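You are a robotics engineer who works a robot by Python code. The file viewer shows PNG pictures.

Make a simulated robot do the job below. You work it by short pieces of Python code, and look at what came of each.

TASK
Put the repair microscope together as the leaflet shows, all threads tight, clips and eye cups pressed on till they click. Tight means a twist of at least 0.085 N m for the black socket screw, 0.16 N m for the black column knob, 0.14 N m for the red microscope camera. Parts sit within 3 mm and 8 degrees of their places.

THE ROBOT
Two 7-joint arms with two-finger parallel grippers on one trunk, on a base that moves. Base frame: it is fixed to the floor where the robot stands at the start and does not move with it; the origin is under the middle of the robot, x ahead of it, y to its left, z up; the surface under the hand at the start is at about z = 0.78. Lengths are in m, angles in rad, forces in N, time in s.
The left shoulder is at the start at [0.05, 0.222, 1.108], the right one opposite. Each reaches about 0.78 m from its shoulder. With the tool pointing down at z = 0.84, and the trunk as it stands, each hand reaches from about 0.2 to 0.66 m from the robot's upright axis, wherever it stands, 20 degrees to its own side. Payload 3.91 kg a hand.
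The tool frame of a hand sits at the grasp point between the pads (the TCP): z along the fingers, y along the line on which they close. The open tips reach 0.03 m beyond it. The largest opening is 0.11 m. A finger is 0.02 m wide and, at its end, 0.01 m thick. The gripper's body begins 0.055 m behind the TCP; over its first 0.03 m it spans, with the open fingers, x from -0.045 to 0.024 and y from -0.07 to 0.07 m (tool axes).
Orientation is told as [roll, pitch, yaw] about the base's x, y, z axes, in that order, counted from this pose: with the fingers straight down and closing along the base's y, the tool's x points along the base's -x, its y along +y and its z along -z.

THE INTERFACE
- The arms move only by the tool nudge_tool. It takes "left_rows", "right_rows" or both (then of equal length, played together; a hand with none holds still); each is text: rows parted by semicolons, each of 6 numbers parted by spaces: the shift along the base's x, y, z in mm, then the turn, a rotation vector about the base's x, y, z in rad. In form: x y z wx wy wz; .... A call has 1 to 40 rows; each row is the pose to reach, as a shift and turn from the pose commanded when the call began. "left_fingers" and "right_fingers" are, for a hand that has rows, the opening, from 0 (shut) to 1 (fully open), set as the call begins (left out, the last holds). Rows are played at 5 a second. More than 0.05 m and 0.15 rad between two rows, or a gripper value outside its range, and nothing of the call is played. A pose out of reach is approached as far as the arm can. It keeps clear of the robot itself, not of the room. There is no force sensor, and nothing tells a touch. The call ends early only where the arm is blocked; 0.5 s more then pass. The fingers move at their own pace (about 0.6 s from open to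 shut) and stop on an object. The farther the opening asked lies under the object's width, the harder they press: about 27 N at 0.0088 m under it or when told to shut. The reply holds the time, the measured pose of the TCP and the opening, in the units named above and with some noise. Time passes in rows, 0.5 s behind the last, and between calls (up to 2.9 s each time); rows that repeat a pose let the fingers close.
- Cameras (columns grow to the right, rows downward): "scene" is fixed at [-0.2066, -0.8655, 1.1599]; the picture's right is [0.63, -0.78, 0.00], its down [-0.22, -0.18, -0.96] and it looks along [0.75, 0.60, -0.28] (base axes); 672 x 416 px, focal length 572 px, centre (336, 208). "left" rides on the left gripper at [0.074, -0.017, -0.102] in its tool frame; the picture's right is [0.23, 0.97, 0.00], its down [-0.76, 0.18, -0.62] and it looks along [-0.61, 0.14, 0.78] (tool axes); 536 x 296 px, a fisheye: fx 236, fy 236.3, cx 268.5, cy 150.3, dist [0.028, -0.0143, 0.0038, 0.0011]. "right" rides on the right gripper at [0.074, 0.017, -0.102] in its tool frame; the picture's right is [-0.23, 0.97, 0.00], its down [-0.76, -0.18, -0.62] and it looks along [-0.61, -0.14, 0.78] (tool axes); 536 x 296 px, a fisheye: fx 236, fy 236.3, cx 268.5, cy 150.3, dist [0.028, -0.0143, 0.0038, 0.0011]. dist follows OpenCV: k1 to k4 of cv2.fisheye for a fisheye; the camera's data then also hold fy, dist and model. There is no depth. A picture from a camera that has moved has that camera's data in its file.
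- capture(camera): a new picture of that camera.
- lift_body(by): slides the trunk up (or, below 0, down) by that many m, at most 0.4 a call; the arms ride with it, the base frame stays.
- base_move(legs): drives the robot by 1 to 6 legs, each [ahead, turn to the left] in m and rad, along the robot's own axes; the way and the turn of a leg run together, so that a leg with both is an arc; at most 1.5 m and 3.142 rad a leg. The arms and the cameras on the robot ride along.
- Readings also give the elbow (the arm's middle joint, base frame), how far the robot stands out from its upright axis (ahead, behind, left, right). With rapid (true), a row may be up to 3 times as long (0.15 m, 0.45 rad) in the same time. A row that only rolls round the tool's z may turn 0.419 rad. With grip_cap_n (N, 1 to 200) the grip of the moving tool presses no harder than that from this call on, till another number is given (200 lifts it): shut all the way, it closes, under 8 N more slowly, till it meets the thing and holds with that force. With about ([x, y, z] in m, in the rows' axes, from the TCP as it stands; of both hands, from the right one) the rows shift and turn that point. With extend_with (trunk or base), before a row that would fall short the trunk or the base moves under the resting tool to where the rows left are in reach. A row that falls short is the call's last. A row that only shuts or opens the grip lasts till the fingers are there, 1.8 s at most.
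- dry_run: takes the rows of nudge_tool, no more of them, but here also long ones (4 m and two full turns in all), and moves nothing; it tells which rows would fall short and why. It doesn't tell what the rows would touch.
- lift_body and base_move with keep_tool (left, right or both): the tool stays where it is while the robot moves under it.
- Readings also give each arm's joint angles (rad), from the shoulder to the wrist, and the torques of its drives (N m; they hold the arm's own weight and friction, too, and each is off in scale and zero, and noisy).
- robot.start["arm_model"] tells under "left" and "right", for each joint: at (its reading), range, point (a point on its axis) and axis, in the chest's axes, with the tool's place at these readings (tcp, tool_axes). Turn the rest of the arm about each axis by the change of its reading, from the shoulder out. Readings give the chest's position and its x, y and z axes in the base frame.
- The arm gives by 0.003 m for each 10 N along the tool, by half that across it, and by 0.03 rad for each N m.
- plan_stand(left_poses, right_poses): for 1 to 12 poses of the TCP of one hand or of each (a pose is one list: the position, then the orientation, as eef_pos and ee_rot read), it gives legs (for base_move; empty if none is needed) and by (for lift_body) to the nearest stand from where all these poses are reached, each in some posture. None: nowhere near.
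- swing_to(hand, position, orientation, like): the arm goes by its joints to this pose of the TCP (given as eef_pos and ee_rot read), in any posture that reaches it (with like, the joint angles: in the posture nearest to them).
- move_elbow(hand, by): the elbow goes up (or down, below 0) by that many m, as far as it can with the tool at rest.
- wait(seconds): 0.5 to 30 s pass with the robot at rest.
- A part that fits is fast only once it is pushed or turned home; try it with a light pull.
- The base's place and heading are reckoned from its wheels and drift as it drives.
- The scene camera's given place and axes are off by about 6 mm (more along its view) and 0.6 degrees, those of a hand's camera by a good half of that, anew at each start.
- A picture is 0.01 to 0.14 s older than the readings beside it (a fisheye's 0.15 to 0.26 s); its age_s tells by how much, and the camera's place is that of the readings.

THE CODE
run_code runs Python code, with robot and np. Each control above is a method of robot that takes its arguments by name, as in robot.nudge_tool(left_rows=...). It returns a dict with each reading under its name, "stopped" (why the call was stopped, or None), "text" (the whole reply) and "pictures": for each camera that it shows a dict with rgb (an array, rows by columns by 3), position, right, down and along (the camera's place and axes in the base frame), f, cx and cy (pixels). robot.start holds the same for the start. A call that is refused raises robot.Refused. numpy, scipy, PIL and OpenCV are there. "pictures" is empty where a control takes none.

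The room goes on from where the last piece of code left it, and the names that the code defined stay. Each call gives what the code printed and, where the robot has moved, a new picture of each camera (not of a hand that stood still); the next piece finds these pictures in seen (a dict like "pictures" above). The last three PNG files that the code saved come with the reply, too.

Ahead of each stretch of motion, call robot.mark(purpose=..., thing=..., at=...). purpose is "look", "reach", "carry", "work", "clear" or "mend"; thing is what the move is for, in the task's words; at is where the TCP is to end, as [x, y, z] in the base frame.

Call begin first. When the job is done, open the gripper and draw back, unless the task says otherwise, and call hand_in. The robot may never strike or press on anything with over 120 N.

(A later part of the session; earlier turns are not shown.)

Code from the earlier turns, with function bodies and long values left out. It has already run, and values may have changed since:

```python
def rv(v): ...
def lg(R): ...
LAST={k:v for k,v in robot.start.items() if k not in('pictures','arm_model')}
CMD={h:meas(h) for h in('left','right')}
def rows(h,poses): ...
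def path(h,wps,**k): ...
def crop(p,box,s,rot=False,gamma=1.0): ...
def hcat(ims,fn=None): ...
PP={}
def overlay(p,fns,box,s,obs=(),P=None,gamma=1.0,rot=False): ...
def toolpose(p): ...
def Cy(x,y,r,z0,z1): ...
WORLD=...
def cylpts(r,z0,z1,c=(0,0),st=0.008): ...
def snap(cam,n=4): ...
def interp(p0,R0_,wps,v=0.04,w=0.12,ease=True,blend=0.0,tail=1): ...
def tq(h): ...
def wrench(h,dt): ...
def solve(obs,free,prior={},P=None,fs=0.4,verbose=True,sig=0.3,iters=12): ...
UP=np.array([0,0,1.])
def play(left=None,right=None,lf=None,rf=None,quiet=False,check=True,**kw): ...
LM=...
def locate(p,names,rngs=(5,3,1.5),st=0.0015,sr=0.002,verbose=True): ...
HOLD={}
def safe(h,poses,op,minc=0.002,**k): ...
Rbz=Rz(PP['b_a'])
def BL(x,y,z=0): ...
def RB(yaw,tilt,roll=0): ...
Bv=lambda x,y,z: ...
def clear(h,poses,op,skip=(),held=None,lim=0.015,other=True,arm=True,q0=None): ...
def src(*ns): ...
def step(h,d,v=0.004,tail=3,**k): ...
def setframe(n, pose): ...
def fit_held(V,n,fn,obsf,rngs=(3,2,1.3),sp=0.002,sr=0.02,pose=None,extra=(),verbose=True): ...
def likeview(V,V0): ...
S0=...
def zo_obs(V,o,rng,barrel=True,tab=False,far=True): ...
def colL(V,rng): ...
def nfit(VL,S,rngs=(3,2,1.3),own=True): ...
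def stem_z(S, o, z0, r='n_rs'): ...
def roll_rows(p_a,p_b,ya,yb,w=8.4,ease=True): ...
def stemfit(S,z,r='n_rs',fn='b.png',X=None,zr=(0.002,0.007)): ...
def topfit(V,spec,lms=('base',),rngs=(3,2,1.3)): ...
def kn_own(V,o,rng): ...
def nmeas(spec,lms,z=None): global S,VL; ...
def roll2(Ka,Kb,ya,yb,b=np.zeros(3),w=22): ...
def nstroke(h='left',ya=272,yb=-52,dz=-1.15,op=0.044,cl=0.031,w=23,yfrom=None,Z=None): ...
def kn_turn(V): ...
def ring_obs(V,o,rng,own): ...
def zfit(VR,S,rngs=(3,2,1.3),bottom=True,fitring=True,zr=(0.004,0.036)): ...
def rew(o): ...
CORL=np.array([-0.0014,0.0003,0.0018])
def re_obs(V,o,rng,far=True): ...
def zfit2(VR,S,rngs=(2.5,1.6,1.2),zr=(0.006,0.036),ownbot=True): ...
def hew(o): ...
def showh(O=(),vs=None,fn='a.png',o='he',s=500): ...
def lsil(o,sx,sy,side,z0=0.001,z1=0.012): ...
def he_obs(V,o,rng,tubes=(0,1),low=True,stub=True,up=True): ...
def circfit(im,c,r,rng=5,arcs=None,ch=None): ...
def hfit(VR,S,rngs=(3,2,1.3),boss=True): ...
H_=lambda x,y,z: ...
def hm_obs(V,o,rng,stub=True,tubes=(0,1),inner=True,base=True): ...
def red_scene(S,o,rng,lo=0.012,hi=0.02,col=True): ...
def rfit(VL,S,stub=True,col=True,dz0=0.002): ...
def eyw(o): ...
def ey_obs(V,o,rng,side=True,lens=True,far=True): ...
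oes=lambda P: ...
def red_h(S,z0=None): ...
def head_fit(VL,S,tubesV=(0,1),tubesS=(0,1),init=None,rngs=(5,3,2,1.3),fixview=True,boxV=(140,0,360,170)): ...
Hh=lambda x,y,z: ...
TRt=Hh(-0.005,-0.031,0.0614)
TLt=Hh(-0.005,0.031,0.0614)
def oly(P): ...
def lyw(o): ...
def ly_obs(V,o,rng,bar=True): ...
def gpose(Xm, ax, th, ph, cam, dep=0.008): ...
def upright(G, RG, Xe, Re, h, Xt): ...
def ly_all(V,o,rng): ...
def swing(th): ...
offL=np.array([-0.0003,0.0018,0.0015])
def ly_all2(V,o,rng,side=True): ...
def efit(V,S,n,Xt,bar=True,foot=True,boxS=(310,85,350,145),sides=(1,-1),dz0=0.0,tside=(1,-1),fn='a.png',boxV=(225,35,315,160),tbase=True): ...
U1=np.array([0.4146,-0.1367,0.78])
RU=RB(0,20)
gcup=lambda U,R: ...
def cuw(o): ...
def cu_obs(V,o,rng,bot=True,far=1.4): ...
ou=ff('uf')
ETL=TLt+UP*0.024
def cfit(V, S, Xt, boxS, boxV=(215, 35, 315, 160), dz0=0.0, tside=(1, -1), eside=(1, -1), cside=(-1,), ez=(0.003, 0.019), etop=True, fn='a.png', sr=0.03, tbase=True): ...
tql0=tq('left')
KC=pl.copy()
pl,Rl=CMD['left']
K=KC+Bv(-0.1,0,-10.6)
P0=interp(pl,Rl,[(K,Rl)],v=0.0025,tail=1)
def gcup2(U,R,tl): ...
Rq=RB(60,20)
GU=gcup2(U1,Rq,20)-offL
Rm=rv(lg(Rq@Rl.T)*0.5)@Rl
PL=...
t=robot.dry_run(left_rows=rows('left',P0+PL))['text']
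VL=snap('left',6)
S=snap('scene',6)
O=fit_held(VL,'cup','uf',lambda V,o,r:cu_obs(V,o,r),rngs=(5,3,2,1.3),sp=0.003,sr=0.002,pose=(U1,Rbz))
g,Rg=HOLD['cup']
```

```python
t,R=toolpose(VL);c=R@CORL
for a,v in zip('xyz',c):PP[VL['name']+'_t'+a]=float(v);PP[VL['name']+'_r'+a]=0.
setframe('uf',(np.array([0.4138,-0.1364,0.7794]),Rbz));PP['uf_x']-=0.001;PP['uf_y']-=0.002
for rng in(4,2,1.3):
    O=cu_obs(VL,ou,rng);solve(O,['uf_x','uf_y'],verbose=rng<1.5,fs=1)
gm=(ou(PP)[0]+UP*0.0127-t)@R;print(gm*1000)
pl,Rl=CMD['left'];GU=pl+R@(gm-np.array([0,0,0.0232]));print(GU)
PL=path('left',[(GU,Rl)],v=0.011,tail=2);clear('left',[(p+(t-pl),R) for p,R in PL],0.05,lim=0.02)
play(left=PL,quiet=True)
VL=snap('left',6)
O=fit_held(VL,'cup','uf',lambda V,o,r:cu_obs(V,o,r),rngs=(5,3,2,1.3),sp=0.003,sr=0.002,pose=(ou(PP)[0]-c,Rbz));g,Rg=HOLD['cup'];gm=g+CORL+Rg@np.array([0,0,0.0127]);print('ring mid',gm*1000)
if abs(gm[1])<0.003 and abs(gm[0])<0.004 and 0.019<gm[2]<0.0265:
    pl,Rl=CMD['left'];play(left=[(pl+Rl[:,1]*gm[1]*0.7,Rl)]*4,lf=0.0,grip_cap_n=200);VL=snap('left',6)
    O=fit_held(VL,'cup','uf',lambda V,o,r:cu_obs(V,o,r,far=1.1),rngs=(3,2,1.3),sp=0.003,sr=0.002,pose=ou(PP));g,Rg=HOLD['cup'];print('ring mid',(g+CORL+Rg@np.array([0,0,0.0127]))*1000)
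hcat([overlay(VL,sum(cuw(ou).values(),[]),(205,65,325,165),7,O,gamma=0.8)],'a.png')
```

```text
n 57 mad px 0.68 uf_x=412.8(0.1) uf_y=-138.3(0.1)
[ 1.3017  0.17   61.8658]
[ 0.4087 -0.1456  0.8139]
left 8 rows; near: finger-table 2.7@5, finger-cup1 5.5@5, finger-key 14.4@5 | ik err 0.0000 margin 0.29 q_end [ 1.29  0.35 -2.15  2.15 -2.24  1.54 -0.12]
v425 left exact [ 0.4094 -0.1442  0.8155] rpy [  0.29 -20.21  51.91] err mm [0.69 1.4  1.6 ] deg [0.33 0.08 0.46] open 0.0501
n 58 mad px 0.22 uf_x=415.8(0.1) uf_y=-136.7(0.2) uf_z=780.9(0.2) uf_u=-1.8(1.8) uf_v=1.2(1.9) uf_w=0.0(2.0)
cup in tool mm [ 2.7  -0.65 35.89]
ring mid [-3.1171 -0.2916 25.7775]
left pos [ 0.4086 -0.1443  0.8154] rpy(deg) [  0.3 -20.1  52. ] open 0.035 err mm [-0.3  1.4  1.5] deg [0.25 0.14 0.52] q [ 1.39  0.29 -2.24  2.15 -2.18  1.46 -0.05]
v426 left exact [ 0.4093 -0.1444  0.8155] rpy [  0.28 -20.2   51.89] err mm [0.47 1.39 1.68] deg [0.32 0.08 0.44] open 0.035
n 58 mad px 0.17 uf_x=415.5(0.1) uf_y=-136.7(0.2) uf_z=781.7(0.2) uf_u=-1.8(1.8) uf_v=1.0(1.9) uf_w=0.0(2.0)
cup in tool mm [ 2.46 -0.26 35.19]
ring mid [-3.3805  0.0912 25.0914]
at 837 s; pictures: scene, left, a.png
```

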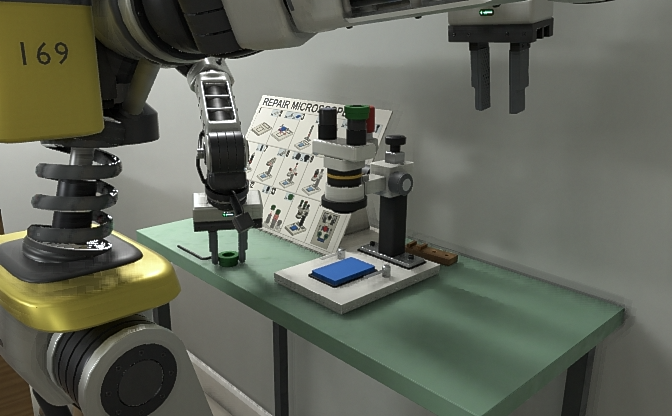

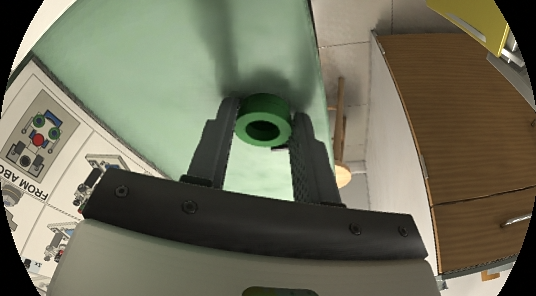

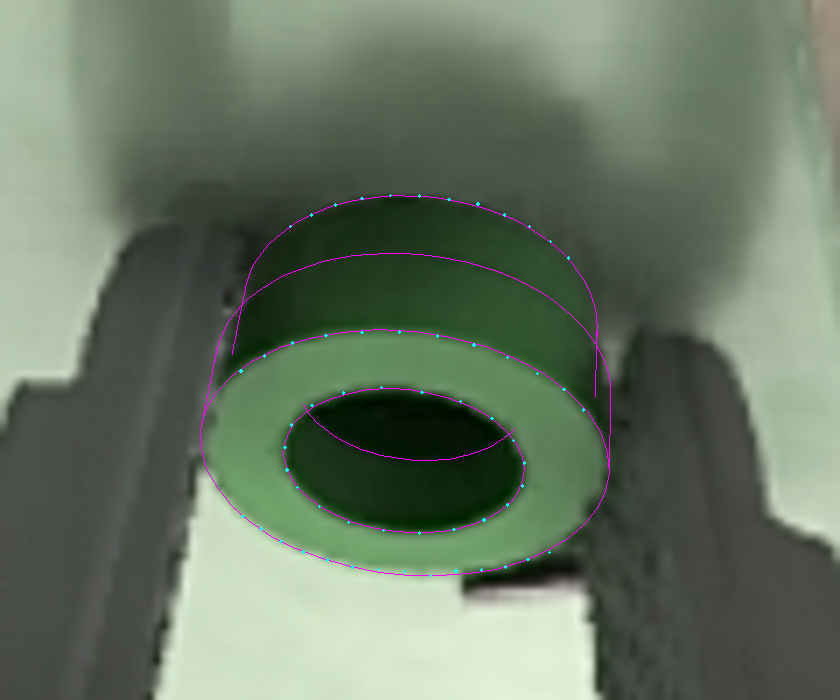

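```python
WORLD.pop('cup1',None);LM.pop('cup1',None)
pl,Rl=CMD['left'];g,Rg=HOLD['cup'];gC=g+CORL;heldC=gC+cylpts(0.0185,0,0.017)@Rg.T
offL2=np.array([0.0,0.0013,0.0028]);hc=ETL+UP*0.008-RU@gC-offL2
P1=[(pl+UP*0.003,Rl),(pl+UP*0.007,Rl),(pl+UP*0.013+Bv(1,-1,0),Rl),(pl+UP*0.022+Bv(4,-3,0),Rl),(pl+UP*0.034+Bv(10,-8,0),Rl)]
Rm=rv(lg(RU@Rl.T)*0.6)@Rl
P2=interp(*P1[-1],[(np.array([0.462,-0.205,0.98]),Rm),(np.array([0.465,-0.235,1.112]),RU),(hc+Bv(0,22,12),RU),(hc,RU)],v=0.028,blend=0.025,tail=2)
safe('left',[(p+offL,R) for p,R in P1+P2],0.036,held=heldC,lim=0.025,skip=(('held','table'),))
t=robot.dry_run(left_rows=rows('left',P1+P2))['text'];print(t);assert 'every row' in t
robot.mark(purpose='carry',thing='eye cup',at=list(map(float,hc)))
play(left=P1,check=False)
if LAST['left_opening']>0.032:
    play(left=P2,check=False)
    VL=snap('left',6);S=snap('scene',6);likeview(S,S0)
    dd,t_,R_=cfit(VL,S,TLt,(306,83,350,145),eside=(1,-1))
```

```text
left 22 rows; near: finger-table 7.2@0, held-eyeLM 7.6@19, finger-eyeLM 12.6@19, finger-cupRM 16.9@19, finger-key 18.4@0, held-redM 18.7@19, held-key 19.0@0, finger-redM 24.8@19, finger-eyeRM 24.9@19 | ik err 0.0000 margin 0.22 q_end [ 2.1   0.12 -1.7   2.   -1.46  1.39 -1.32]
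every row is in reach
left pos [ 0.4161 -0.1538  0.8501] rpy(deg) [  0.3 -20.1  52. ] open 0.035 err mm [-1.5  1.3  2.2] deg [0.25 0.14 0.52] q [ 1.46  0.29 -2.16  2.19 -2.08  1.5  -0.08]
left pos [ 0.4619 -0.3119  1.1017] rpy(deg) [ -0.  -19.9  -8. ] open 0.035 err mm [0.7 1.  0.8] deg [0.02 0.12 0.49] q [ 2.    0.13 -1.62  1.99 -1.51  1.49 -1.31]
v427 left exact [ 0.4629 -0.311   1.1018] rpy [ -0.03 -19.95  -8.  ] err mm [1.78 1.93 0.85] deg [-0.02  0.06  0.45] open 0.035
cup in tool mm [ 2.36 -0.37 35.47]
n 148 mad px 0.22 v427_tx=1.6(1.1) v427_ty=-0.6(0.9) v427_tz=-0.0(0.4) tb_x=473.2(1.1) tb_y=-312.9(0.9) tb_z=1036.5(0.3) b_l=0.2(0.1) b_s=-0.0(0.1) eo_x=0.2(0.2) eo_y=-0.1(0.1)
cup-eye top [ 0.48 -0.3   7.17] (own alone [ 1.05 -0.21  6.56] ) axis [0.88 1.08] in tool [ 2.58 -0.47 35.17]
[0.05, -0.1, 0.07, -0.04, 0.0, -0.62, 0.38, 0.15, -0.27, -0.02, -0.26, 0.03, 0.17, 0.02, -0.2, -0.27, 0.15, -0.17]
at 842 s; pictures: scene, left, a.png
```

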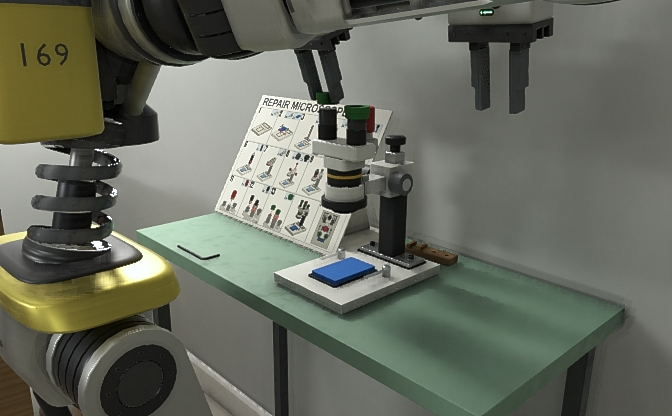

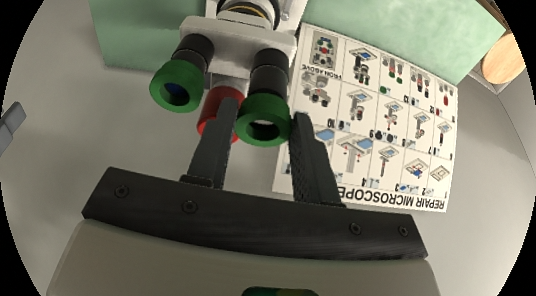

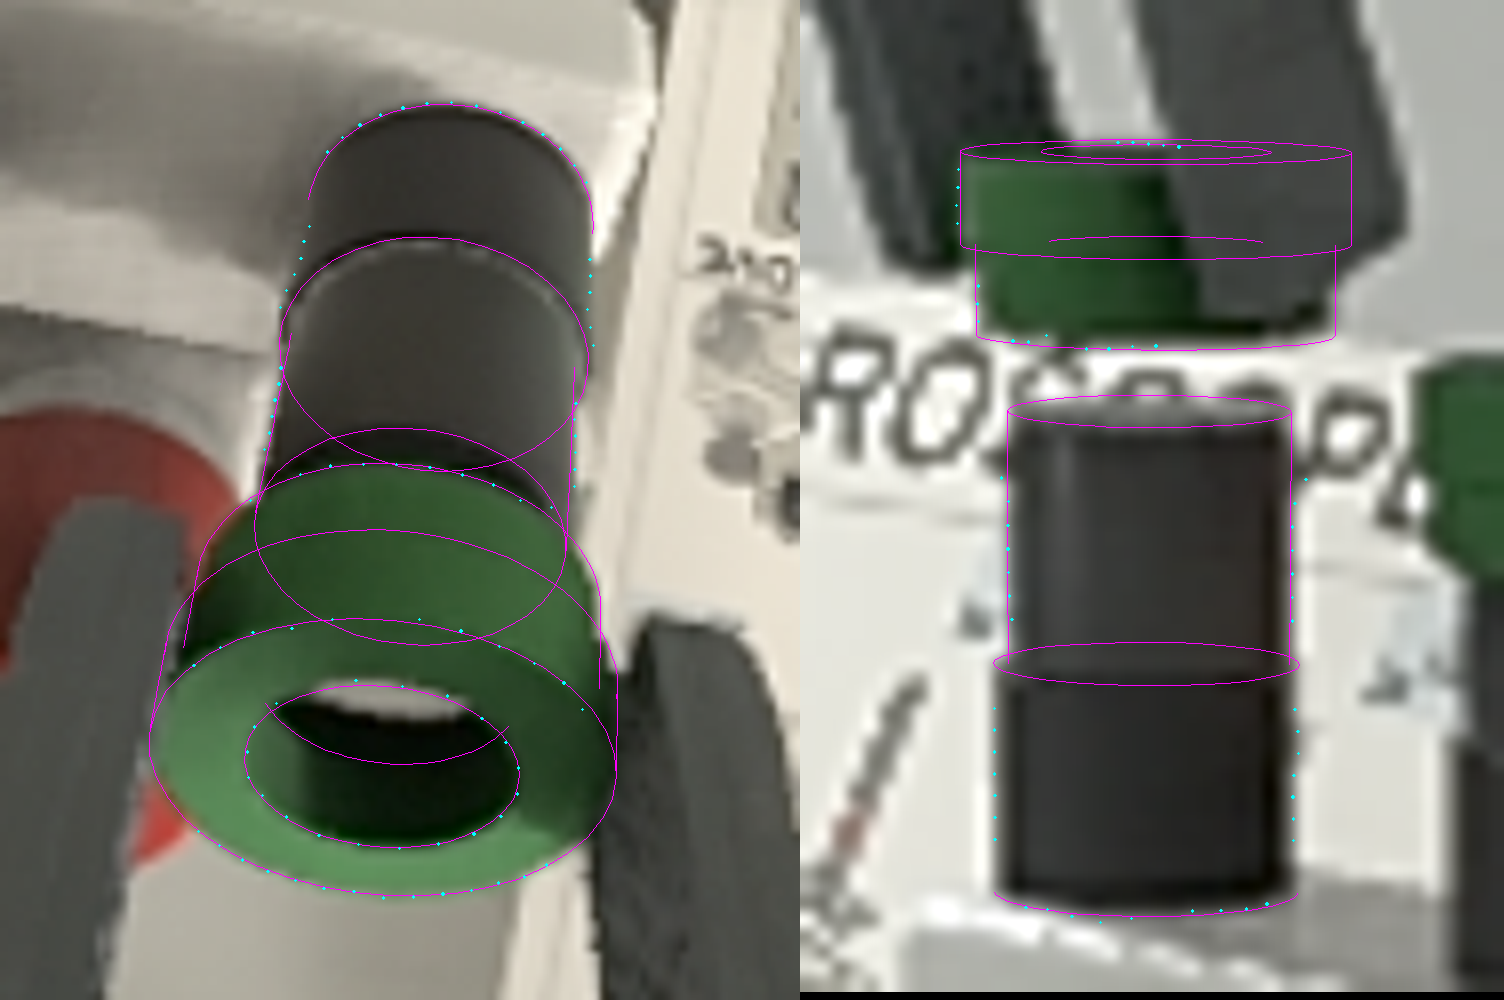

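```python
step('left',(-0.4,0.3,-5.3),v=0.002,tail=3)
VL=snap('left',6);S=snap('scene',6);likeview(S,S0)
dd,t_,R_=cfit(VL,S,TLt,(306,83,350,145),eside=(1,-1),ez=(0.003,0.014),sr=0.01)
```

```text
left pos [ 0.4606 -0.3107  1.0969] rpy(deg) [  0.  -19.9  -8. ] open 0.035 err mm [-0.2  1.9  1.3] deg [0.02 0.12 0.43] q [ 2.    0.13 -1.63  2.   -1.52  1.48 -1.3 ]
v429 left exact [ 0.4611 -0.3096  1.0966] rpy [  0.01 -19.95  -7.99] err mm [0.35 2.97 0.98] deg [0.01 0.04 0.47] open 0.035
cup in tool mm [ 2.29 -0.41 35.53]
n 148 mad px 0.21 v429_tx=1.2(1.1) v429_ty=-1.1(0.9) v429_tz=-0.4(0.4) tb_x=473.1(1.1) tb_y=-312.9(0.9) tb_z=1036.5(0.3) b_l=0.1(0.1) b_s=-0.1(0.1) eo_x=0.2(0.2) eo_y=-0.2(0.1)
cup-eye top [-1.2   0.41  1.38] (own alone [-0.89  0.38  0.93] ) axis [0.7  1.15] in tool [ 2.23 -0.44 35.6 ]
[-0.0, 0.0, -0.01, 0.03, -0.0, -0.35, 0.42, 0.17, -0.67, -0.01, -0.25, 0.0, 0.17, -0.01, -0.04, -0.1, 0.27, -0.21]
at 843 s; pictures: scene, left, a.png
```

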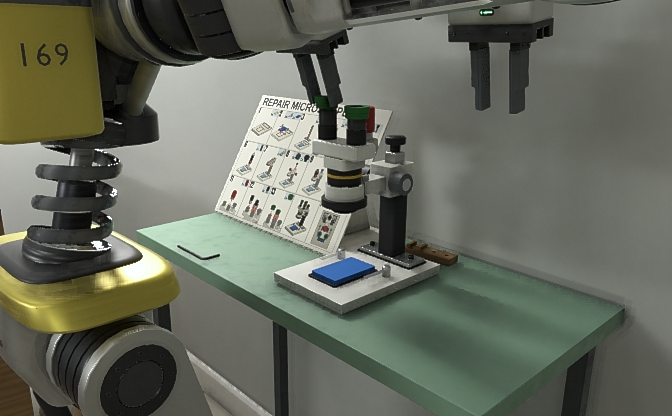

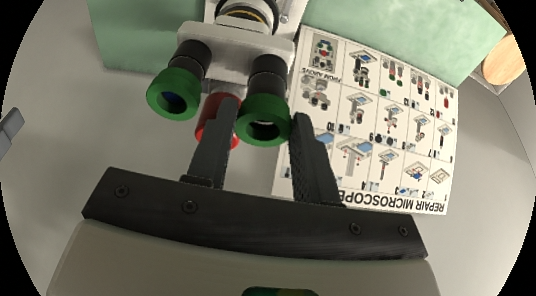

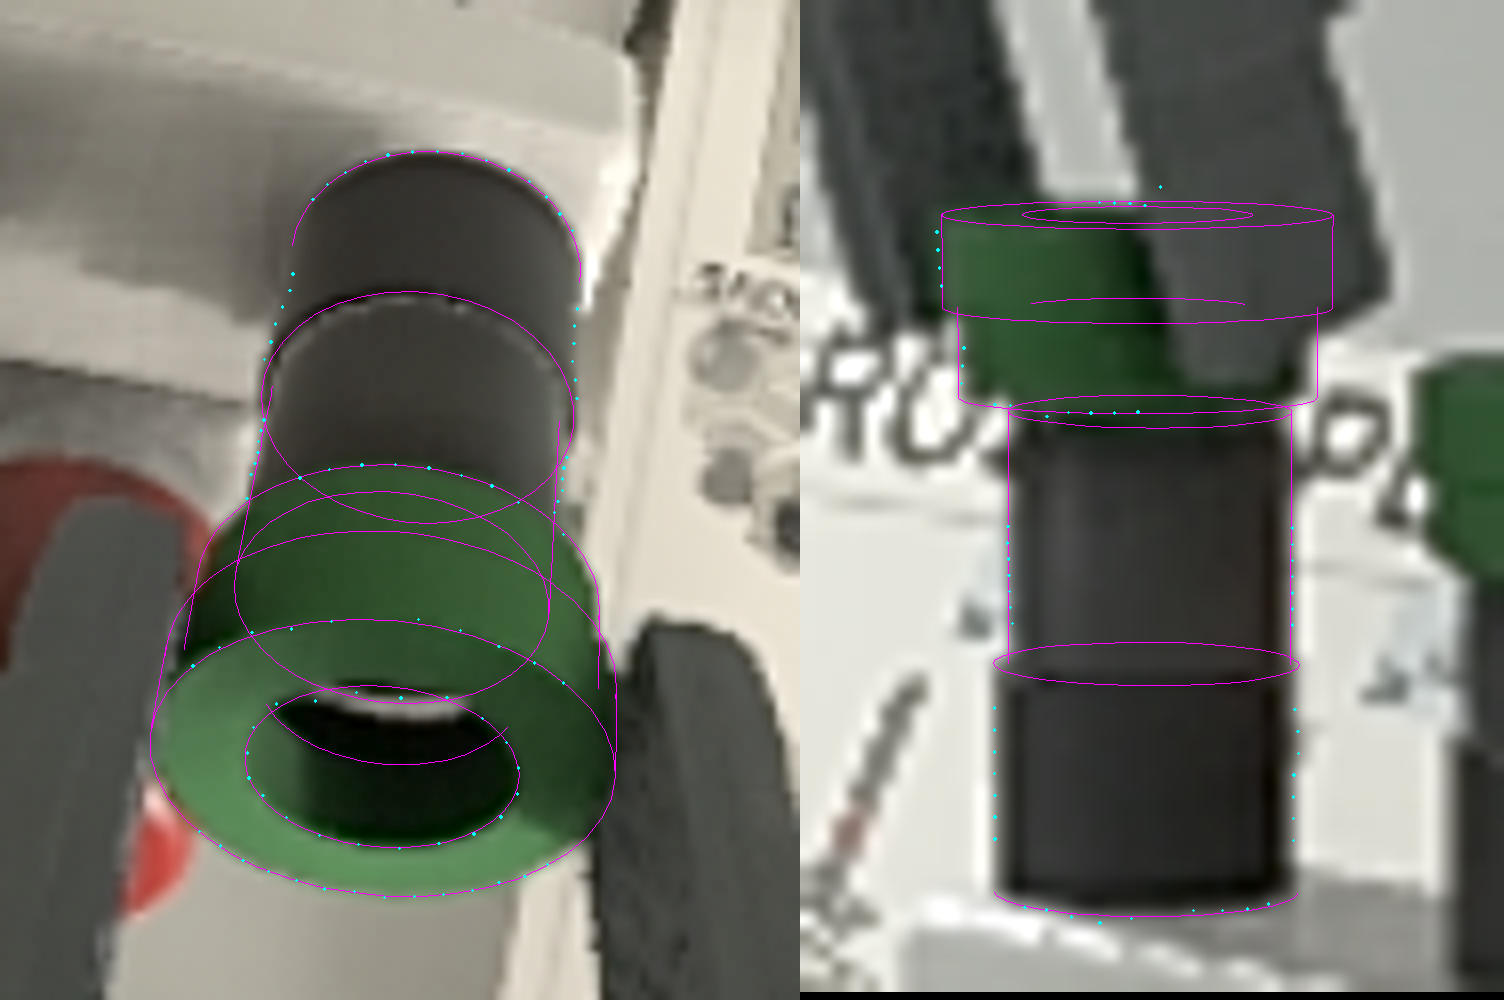

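```python
pl,Rl=CMD['left'];K=pl+Bv(1.15,-0.4,-0.4)
play(left=[(K,Rl)]*3,check=False)
VL=snap('left',6);S=snap('scene',6);likeview(S,S0)
dd,t_,R_=cfit(VL,S,TLt,(306,83,350,145),eside=(1,-1),ez=(0.003,0.014),sr=0.01)
```

```text
left pos [ 0.4616 -0.3123  1.097 ] rpy(deg) [  0.  -19.9  -8. ] open 0.035 err mm [-0.3  0.8  1.8] deg [0.02 0.12 0.43] q [ 2.    0.13 -1.63  2.   -1.52  1.48 -1.3 ]
v431 left exact [ 0.4613 -0.3111  1.0979] rpy [ -0.03 -20.01  -7.91] err mm [-0.58  2.01  2.66] deg [-0.03 -0.    0.54] open 0.035
cup in tool mm [ 2.23 -0.38 35.6 ]
n 150 mad px 0.22 v431_tx=1.6(1.1) v431_ty=-0.5(0.9) v431_tz=-1.8(0.4) tb_x=472.9(1.1) tb_y=-313.2(0.9) tb_z=1036.5(0.3) b_l=0.1(0.1) b_s=-0.1(0.1) eo_x=0.2(0.2) eo_y=-0.1(0.1)
cup-eye top [-0.26 -0.21  1.31] (own alone [-0.1  -0.22  1.48] ) axis [0.66 1.09] in tool [ 2.26 -0.4  35.56]
[0.02, -0.02, -0.0, 0.01, -0.01, -0.43, 0.64, 0.19, -0.43, 0.01, -0.25, -0.02, 0.18, -0.0, -0.05, -0.11, 0.25, -0.24]
at 844 s; pictures: scene, a.png
```

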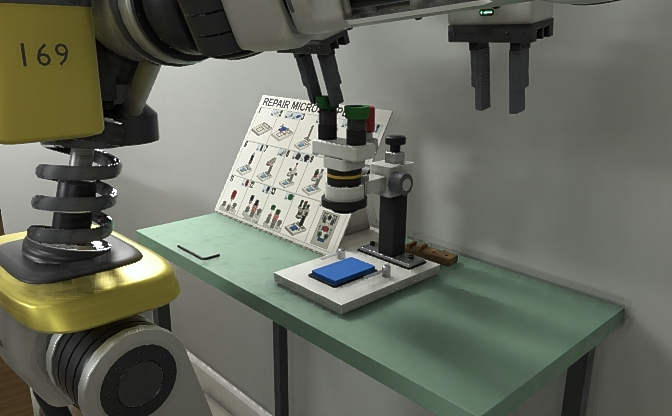

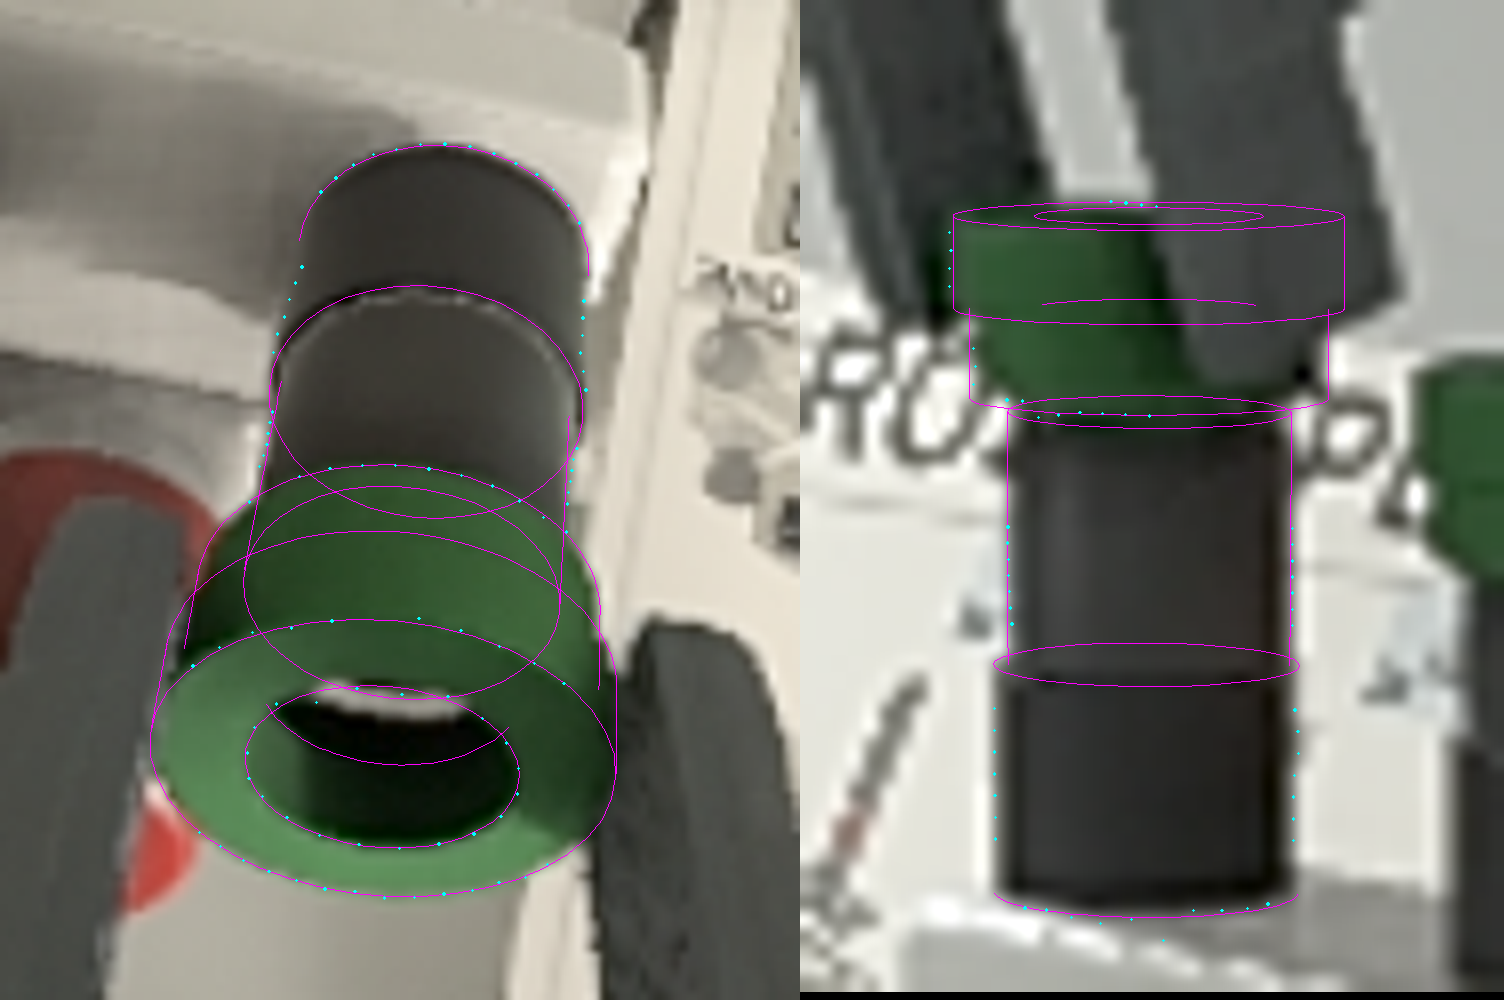

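```python
tql0=tq('left');pl,Rl=CMD['left'];KC=pl+Bv(0.25,0.1,0)
robot.mark(purpose='work',thing='eye cup',at=list(map(float,KC-UP*0.017)))
play(left=interp(KC,Rl,[(KC-UP*0.008,Rl)],v=0.0025,tail=1));F=wrench('left',tq('left')-tql0);print(F)
if F[2]<6:
    step('left',(0,0,-9.3),v=0.0025,tail=2);print(wrench('left',tq('left')-tql0))
VL=snap('left',6);S=snap('scene',6);likeview(S,S0);VLc2=VL;Sc2=S
dd,t_,R_=cfit(VL,S,TLt,(306,83,350,145),eside=(1,-1),ez=(0.003,0.011),sr=0.02)
```

```text
left pos [ 0.4618 -0.3101  1.0905] rpy(deg) [  0.  -19.9  -8. ] open 0.035 err mm [-0.3  3.   3.3] deg [0.02 0.12 0.43] q [ 1.98  0.12 -1.65  2.01 -1.54  1.47 -1.29]
[ 0.1 -0.5 -0.9]
left pos [ 0.462  -0.312   1.0863] rpy(deg) [ -0.1 -20.6  -8. ] open 0.0346 err mm [-0.1  1.1  8.4] deg [-0.13 -0.56  0.47] q [ 1.98  0.12 -1.66  2.02 -1.56  1.47 -1.28]
[-1.2  2.2 12.7]
v433 left exact [ 0.4622 -0.3104  1.0862] rpy [  0.02 -20.66  -8.17] err mm [0.08 2.62 8.27] deg [-0.08 -0.66  0.29] open 0.0346
cup in tool mm [ 1.68 -0.17 35.22]
n 147 mad px 0.20 v433_tx=-0.0(1.1) v433_ty=-1.1(0.9) v433_tz=-0.4(0.4) tb_x=472.7(1.1) tb_y=-313.1(0.9) tb_z=1036.1(0.3) b_l=0.2(0.1) b_s=-0.1(0.1) eo_x=-0.0(0.2) eo_y=-0.3(0.1)
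cup-eye top [ 0.02 -0.   -7.8 ] (own alone [ 0.54 -0.2  -8.39] ) axis [-0.63  0.73] in tool [ 1.8  -0.25 35.05]
[0.03, -0.0, 0.01, -0.07, -0.03, -0.22, 0.35, 0.57, -0.84, -0.0, -0.13, 0.05, 0.13, -0.02, -0.14, -0.35, 0.36, -0.35]
at 847 s; pictures: scene, left, a.png
```

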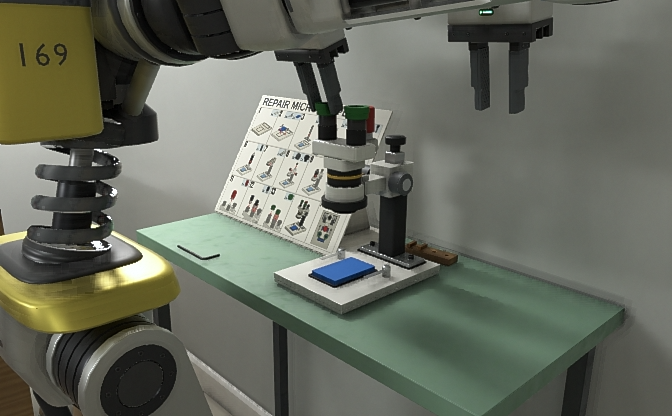

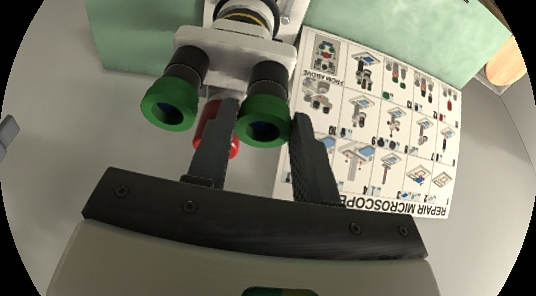

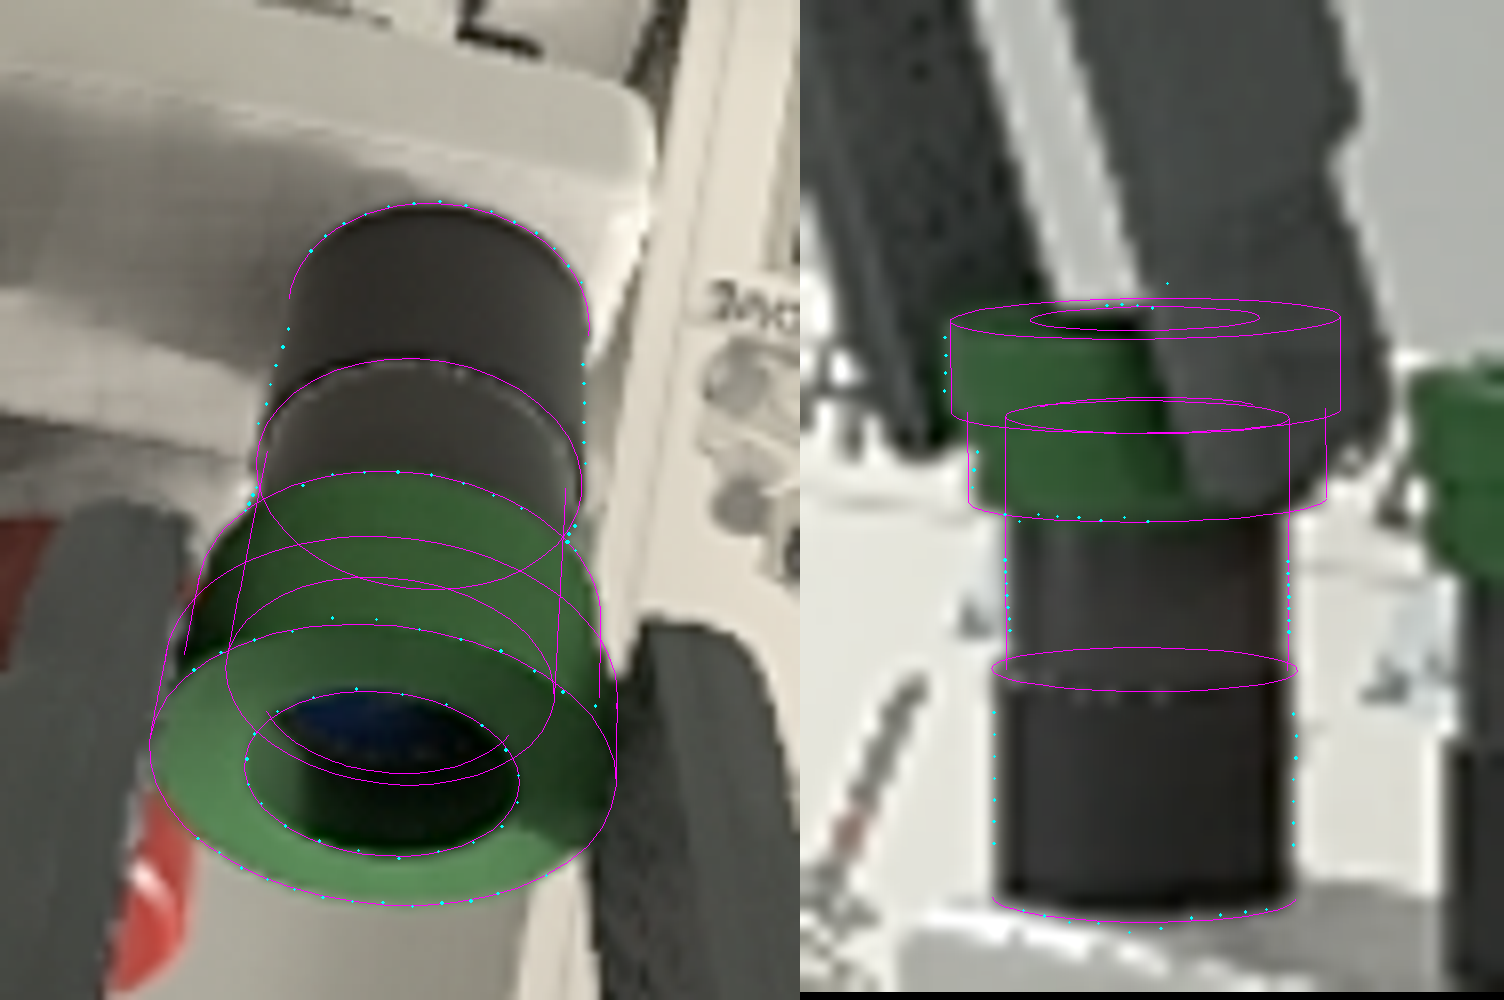

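```python
step('left',(0,0,-2.2),v=0.002,tail=1);print(wrench('left',tq('left')-tql0))
VLc2=snap('left',4);Sc2=snap('scene',4)
step('left',(0,0,13.0),v=0.003,tail=2);print(wrench('left',tq('left')-tql0))
VL=snap('left',6);S=snap('scene',6);likeview(S,S0)
hcat([crop(VLc2,(225,45,305,155),6,gamma=0.7),crop(VL,(225,45,305,155),6,gamma=0.7),crop(Sc2,(308,88,348,145),11.5,gamma=0.7),crop(S,(308,88,348,145),11.5,gamma=0.7)],'a.png')
```

```text
left pos [ 0.4619 -0.3121  1.0863] rpy(deg) [  0.1 -20.7  -8. ] open 0.0346 err mm [-0.2  1.  10.6] deg [-0.04 -0.68  0.51] q [ 1.98  0.12 -1.66  2.01 -1.56  1.47 -1.28]
[-2.   3.9 15.8]
v435 left exact [ 0.4622 -0.3105  1.0861] rpy [  0.04 -20.69  -8.11] err mm [ 0.01  2.57 10.32] deg [-0.07 -0.69  0.36] open 0.0346
left pos [ 0.4619 -0.3107  1.0902] rpy(deg) [  0.2 -20.1  -8.1] open 0.0346 err mm [-0.2  2.4  1.5] deg [ 0.2  -0.14  0.46] q [ 1.99  0.12 -1.65  2.   -1.54  1.48 -1.29]
[ 0.1  0.1 -0.9]
v437 left exact [ 0.4625 -0.3124  1.0907] rpy [  0.2  -20.13  -8.04] err mm [0.35 0.68 1.94] deg [ 0.17 -0.15  0.48] open 0.0346
at 850 s; pictures: scene, left, a.png
```

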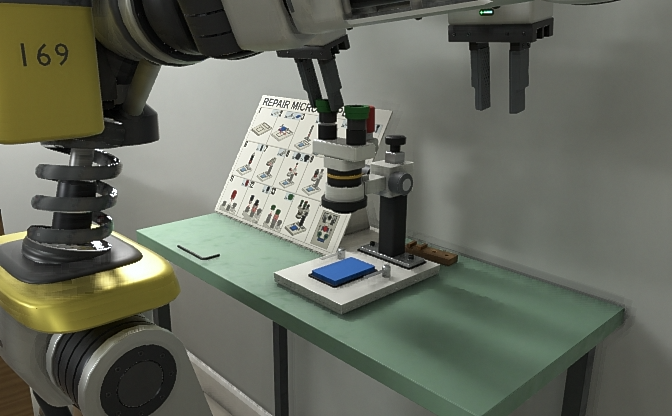

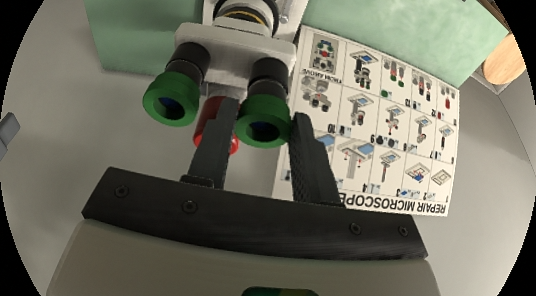

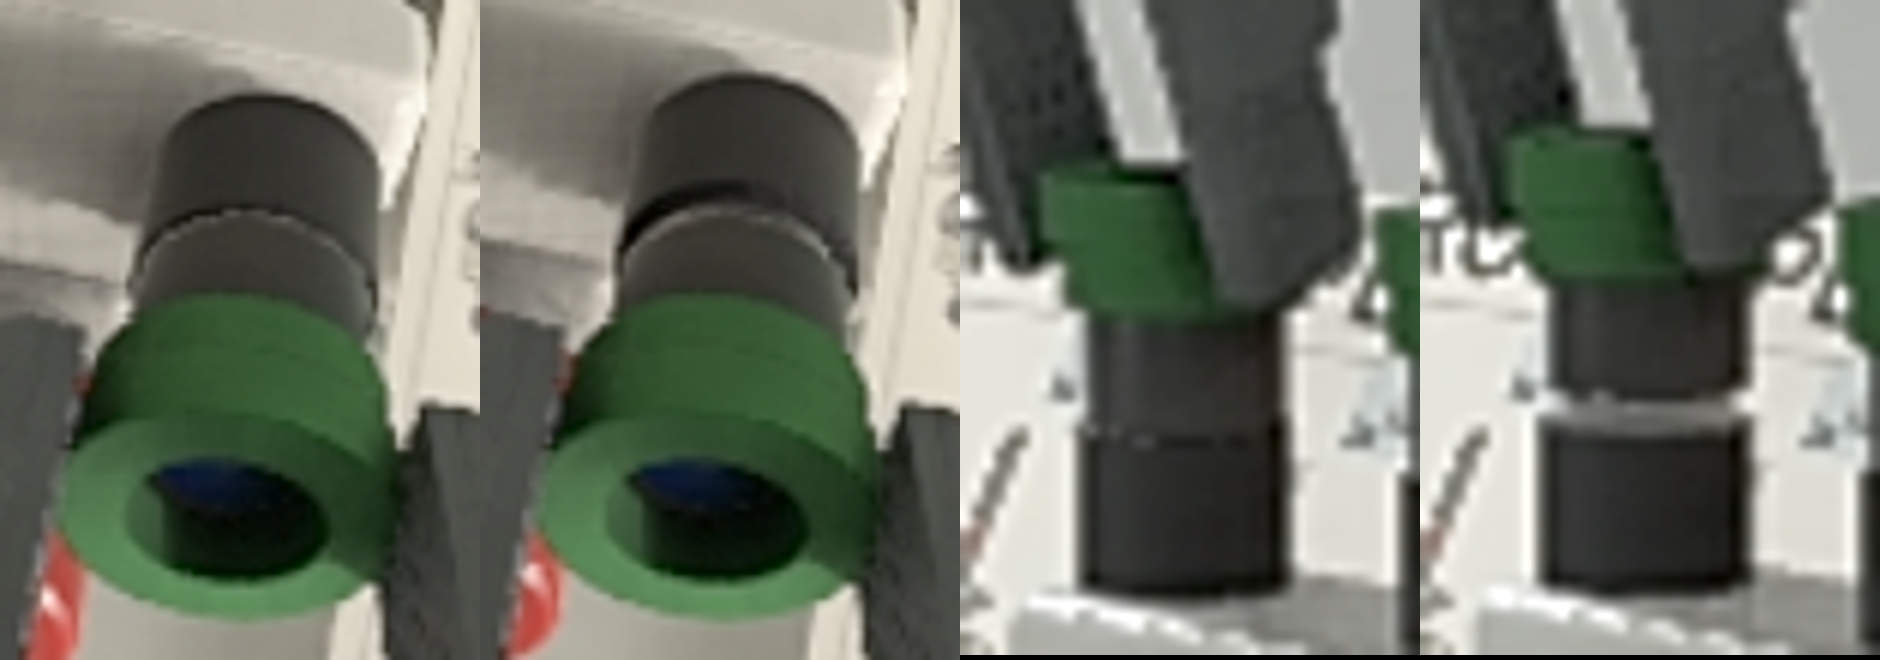

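```python
WORLD['cupLM']=[Cy(TLt[0],TLt[1],0.0185,TLt[2]+0.0156,TLt[2]+0.033)]
pl,Rl=CMD['left'];K=pl-UP*0.0058
P0=interp(pl,Rl,[(K,Rl)],v=0.0025,tail=1)
WL=BL(-0.095,0.135,0.325);RWL=RB(-25,10)
PL=[(K+UP*0.001,Rl)]*2+interp(K+UP*0.001,Rl,[(K+UP*0.034+Bv(-5,0,0),Rl),(WL,RWL)],v=0.025,blend=0.012,tail=1)
safe('left',[(p+offL,R) for p,R in PL],0.05,lim=0.07)
t=robot.dry_run(left_rows=rows('left',P0+PL))['text'];print(t);assert 'every row' in t
play(left=P0,check=False);print(wrench('left',tq('left')-tql0))
robot.mark(purpose='clear',thing='eye cup',at=list(map(float,WL)))
play(left=PL,lf=0.05/0.11,check=False)
VL=snap('left',6);VR2=snap('right',6);S=snap('scene',8);likeview(S,S0)
hcat([crop(S,(265,85,465,320),4.5,gamma=0.8)],'a.png');hcat([crop(VL,(0,0,268,200),3.5,gamma=0.8),crop(VR2,(340,0,536,150),4.6,gamma=0.8)],'b.png')
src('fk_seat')
```

```text
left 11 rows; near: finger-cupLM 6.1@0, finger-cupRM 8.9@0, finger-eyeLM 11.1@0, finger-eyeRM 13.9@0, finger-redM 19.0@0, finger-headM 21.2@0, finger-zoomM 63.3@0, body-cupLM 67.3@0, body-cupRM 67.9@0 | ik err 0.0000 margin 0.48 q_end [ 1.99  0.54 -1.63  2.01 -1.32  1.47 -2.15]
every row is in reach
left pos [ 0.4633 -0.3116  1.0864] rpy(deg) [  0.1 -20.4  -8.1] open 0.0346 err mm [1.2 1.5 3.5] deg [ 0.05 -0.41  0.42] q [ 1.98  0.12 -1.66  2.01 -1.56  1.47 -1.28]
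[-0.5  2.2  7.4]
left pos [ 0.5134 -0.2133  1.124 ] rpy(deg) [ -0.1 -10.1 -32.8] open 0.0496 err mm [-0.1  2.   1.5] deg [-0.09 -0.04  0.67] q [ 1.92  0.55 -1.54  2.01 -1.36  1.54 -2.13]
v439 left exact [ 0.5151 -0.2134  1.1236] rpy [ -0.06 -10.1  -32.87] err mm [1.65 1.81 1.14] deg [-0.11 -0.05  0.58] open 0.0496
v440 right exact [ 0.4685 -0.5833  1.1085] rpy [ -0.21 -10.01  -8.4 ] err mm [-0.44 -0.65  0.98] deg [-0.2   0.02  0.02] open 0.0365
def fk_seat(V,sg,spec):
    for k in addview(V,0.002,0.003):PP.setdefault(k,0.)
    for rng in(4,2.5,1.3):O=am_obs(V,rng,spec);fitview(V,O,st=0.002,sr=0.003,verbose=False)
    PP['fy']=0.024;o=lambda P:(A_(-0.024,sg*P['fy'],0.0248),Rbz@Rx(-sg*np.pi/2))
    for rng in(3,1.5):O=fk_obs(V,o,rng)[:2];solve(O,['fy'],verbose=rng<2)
at 854 s; pictures: scene, left, a.png, b.png
```

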